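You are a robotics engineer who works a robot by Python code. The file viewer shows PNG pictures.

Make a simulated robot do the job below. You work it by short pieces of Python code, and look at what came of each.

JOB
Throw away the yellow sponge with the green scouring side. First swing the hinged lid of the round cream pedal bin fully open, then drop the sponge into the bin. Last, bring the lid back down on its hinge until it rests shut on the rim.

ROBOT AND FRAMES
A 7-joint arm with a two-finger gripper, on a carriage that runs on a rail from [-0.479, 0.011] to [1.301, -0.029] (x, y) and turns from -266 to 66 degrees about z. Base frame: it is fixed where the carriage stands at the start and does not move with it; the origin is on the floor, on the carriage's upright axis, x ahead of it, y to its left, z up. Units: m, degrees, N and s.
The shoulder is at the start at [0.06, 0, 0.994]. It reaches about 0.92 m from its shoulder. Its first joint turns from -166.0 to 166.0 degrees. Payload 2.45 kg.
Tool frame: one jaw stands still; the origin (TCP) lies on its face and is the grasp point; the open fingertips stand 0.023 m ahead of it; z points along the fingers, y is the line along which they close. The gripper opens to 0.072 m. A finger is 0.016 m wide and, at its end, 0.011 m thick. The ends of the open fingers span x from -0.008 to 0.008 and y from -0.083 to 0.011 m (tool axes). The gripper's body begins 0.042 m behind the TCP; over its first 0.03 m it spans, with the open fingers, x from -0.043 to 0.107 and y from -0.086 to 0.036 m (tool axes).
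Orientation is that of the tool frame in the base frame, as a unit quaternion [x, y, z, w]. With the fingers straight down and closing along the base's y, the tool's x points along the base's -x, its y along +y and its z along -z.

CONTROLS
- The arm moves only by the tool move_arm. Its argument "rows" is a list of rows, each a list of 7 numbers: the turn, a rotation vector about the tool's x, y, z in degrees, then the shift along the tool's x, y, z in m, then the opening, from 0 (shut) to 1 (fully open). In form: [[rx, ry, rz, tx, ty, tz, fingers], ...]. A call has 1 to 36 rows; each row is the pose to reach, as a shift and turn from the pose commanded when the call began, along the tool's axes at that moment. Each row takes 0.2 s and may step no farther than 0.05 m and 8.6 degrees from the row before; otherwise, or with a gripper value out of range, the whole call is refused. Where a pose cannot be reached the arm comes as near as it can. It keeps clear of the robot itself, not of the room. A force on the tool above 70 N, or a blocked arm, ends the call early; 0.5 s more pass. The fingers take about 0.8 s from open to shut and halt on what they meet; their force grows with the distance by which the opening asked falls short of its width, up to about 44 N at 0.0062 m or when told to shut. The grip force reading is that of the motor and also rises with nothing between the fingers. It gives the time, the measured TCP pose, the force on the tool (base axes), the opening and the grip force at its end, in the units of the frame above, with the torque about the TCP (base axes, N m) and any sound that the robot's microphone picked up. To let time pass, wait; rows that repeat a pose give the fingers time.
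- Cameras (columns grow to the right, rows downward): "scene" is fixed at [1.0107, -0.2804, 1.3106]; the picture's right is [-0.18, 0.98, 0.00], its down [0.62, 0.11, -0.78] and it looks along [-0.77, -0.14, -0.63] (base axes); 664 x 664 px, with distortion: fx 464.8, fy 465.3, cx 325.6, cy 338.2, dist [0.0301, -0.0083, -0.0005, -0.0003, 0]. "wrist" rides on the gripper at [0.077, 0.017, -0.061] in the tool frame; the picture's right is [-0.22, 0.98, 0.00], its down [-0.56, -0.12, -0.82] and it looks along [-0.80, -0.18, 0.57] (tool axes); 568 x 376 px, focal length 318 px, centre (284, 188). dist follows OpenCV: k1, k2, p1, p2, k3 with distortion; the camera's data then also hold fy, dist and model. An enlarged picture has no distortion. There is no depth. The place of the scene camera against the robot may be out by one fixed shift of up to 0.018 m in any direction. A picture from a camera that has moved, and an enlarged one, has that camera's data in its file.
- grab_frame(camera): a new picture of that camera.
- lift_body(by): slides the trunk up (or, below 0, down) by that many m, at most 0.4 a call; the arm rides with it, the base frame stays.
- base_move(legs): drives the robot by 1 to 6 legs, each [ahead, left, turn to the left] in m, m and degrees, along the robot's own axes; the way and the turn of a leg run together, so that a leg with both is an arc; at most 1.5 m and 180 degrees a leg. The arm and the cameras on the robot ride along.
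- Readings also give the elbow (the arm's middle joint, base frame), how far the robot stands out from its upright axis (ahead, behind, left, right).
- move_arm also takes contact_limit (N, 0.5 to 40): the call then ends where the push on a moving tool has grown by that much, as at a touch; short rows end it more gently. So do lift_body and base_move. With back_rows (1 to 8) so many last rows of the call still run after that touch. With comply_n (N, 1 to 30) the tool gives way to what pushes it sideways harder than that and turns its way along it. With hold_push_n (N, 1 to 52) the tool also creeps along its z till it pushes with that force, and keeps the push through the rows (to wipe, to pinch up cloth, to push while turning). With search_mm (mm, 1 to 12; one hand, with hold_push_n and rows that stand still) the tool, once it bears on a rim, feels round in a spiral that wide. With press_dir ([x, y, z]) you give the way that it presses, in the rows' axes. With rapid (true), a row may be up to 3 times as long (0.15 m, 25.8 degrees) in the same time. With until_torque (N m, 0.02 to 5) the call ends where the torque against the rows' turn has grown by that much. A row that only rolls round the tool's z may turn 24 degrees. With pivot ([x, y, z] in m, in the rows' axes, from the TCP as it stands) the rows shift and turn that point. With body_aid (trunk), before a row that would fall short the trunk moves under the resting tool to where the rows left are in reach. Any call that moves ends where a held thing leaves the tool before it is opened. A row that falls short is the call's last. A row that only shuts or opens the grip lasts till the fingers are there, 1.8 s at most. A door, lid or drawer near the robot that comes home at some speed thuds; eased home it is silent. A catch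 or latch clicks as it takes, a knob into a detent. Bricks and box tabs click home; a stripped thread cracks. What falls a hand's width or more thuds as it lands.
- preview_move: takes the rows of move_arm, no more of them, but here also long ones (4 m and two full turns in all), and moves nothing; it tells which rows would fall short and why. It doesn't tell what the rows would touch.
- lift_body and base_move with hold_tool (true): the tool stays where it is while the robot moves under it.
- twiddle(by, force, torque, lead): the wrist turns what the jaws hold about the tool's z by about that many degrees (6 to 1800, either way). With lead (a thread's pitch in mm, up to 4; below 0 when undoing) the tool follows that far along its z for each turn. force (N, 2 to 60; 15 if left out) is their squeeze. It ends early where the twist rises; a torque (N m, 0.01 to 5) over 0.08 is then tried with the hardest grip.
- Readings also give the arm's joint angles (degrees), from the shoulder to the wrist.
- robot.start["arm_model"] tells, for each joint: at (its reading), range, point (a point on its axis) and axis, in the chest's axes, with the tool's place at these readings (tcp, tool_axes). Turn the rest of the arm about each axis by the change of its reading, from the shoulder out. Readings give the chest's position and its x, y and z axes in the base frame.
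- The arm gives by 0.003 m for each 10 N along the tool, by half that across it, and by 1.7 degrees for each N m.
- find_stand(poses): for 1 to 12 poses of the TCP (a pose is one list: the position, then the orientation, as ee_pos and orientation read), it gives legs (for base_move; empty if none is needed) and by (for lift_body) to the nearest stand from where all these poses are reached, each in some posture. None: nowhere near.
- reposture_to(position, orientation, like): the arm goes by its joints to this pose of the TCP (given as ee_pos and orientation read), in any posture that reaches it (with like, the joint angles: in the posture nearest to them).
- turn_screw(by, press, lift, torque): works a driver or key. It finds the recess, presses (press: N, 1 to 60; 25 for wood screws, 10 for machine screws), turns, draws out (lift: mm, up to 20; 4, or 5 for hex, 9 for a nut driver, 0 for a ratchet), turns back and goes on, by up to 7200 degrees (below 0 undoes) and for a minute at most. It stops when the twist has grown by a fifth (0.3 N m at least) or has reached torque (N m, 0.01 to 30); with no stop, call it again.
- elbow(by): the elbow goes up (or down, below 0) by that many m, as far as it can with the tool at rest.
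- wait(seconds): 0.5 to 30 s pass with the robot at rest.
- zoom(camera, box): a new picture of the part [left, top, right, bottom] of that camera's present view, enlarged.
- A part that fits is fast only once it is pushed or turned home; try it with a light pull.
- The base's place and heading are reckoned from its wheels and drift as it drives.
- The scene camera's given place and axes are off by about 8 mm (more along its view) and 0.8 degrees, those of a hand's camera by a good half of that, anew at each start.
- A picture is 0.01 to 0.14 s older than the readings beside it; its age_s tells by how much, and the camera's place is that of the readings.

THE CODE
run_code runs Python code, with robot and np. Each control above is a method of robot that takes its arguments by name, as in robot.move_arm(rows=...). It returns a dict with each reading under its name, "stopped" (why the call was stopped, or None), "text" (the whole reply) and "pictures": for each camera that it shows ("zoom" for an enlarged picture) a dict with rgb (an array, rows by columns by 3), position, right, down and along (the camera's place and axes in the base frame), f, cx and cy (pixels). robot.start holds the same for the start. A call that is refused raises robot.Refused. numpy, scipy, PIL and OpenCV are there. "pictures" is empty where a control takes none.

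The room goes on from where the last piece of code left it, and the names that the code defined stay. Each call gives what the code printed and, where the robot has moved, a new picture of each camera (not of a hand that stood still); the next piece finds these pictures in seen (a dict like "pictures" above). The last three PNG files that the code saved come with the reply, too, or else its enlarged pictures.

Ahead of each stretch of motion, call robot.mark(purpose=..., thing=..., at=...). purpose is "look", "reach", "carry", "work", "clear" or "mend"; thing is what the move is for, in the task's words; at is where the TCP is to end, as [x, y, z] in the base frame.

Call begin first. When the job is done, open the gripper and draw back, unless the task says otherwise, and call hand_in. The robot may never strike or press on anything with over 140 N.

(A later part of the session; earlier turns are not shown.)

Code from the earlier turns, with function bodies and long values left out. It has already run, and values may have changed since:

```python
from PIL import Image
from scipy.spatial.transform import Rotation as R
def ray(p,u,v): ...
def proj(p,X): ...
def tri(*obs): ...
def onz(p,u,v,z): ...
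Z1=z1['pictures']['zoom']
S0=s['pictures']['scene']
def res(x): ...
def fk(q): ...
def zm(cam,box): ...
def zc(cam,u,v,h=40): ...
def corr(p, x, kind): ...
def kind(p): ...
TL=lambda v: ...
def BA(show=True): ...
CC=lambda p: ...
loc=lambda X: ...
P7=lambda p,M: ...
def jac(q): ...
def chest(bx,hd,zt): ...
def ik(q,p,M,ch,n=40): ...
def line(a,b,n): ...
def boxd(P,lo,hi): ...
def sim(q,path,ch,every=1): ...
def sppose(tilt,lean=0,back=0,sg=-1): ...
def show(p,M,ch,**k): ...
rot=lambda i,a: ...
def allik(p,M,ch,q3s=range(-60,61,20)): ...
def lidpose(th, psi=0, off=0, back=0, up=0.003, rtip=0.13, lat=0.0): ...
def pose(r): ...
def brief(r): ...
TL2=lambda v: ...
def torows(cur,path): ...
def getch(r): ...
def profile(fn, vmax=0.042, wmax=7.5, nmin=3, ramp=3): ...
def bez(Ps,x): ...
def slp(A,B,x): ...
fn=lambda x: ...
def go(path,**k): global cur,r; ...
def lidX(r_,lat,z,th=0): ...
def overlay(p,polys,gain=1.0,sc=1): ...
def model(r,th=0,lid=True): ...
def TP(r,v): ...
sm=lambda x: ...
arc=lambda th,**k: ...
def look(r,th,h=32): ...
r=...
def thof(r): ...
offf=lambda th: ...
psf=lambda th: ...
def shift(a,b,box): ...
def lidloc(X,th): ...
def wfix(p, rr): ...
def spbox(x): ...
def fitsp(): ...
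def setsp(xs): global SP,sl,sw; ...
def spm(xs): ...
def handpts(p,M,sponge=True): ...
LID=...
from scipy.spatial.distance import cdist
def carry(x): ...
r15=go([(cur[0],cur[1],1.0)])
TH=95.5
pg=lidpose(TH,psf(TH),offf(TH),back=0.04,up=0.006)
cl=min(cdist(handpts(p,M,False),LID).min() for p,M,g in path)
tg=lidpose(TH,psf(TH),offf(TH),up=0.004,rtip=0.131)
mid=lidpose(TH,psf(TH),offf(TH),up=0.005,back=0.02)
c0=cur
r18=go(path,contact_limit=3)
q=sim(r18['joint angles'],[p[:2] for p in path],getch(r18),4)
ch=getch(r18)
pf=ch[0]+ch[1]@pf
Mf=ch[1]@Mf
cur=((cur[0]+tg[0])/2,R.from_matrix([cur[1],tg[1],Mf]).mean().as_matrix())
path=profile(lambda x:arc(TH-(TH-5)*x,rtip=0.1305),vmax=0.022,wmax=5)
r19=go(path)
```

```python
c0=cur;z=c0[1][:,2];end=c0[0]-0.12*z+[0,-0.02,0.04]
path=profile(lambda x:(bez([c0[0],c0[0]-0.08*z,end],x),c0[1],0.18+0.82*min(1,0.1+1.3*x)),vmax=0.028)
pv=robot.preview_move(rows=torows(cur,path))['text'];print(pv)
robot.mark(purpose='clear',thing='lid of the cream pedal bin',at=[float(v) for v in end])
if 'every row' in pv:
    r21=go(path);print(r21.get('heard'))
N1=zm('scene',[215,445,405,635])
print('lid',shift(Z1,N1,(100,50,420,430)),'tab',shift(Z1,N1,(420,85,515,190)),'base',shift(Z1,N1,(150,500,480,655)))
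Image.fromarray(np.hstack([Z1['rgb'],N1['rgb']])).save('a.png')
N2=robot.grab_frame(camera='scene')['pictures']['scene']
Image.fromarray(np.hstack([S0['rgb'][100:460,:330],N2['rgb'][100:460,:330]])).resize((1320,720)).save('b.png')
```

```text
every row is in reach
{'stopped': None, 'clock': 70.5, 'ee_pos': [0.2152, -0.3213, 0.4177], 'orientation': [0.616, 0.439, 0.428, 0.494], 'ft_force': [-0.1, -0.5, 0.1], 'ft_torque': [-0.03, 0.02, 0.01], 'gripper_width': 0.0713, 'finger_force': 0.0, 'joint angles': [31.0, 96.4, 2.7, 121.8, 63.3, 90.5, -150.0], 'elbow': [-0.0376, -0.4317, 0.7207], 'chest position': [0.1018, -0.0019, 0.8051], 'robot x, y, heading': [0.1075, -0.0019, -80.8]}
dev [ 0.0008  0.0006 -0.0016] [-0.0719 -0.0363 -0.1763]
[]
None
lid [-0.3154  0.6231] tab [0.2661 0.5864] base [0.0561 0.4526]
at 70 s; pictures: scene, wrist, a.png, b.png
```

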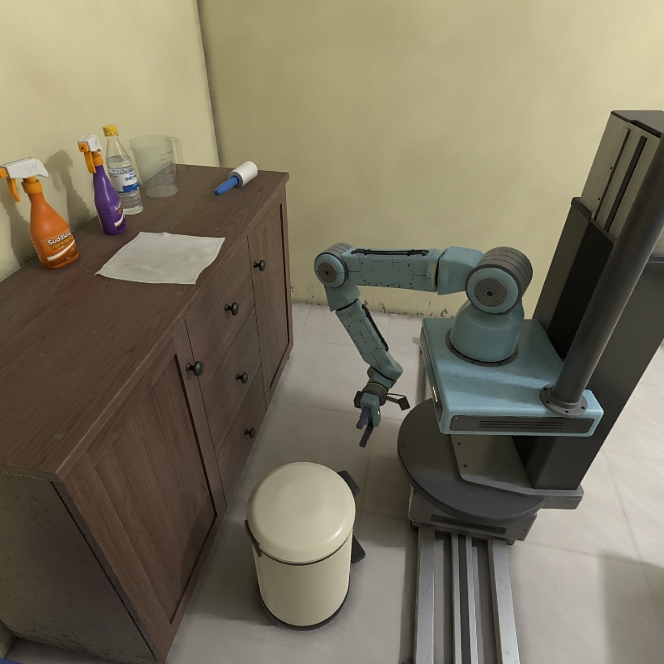

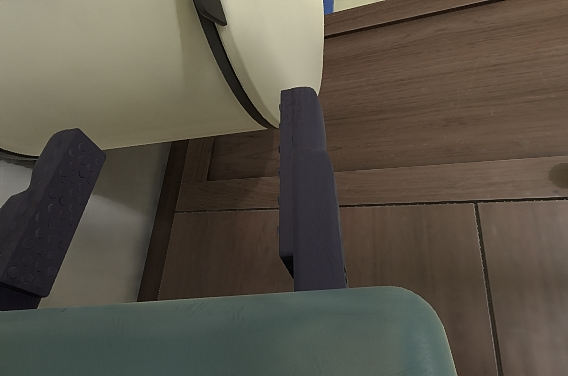

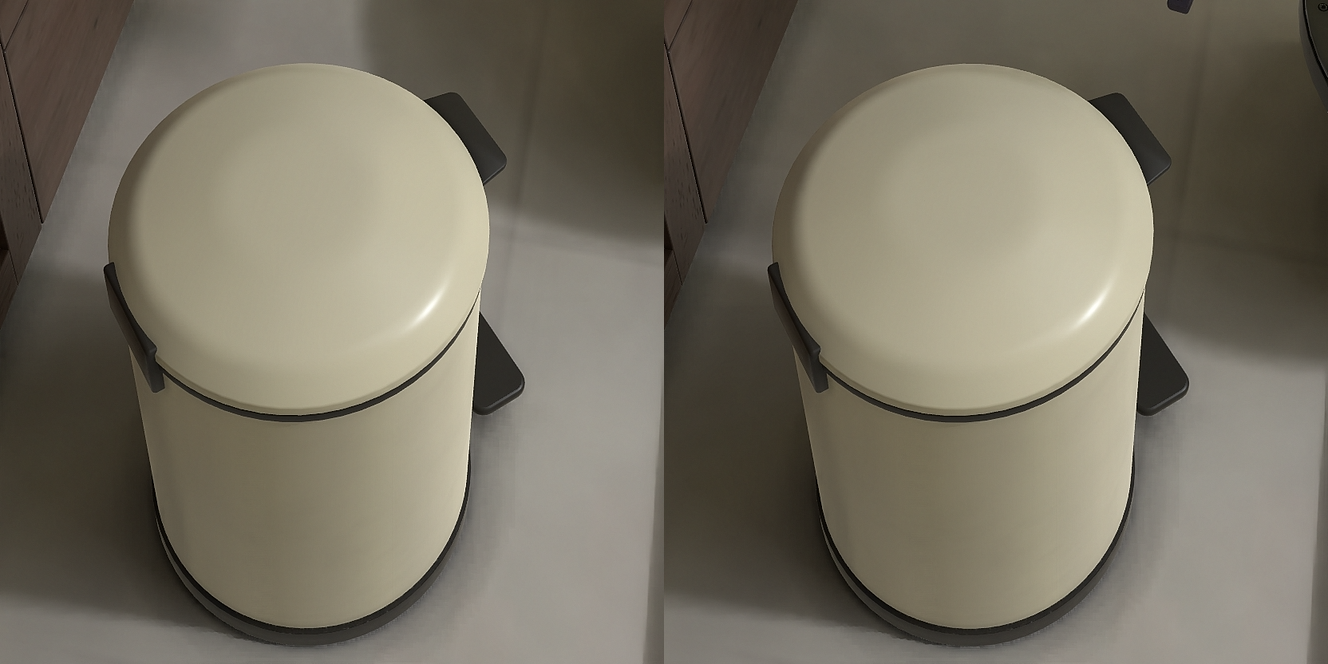

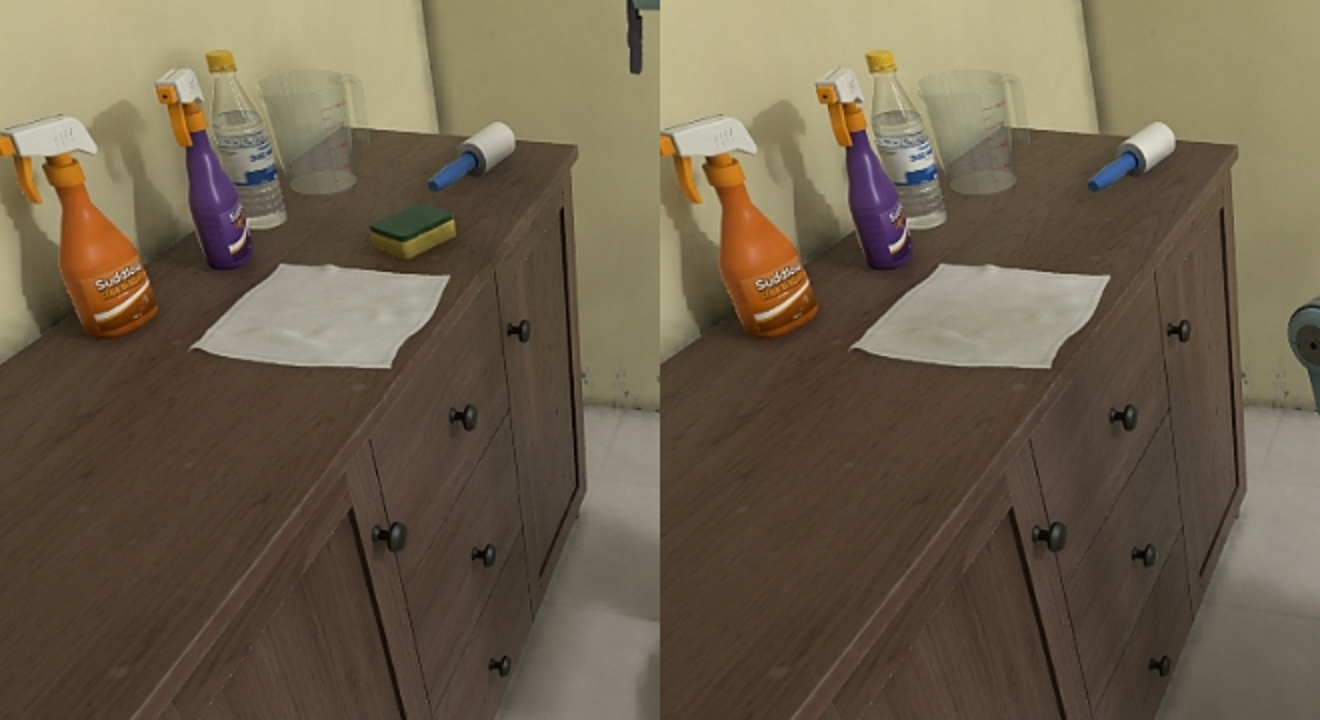

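Request:
hand_in()

```text
Handed in.
```

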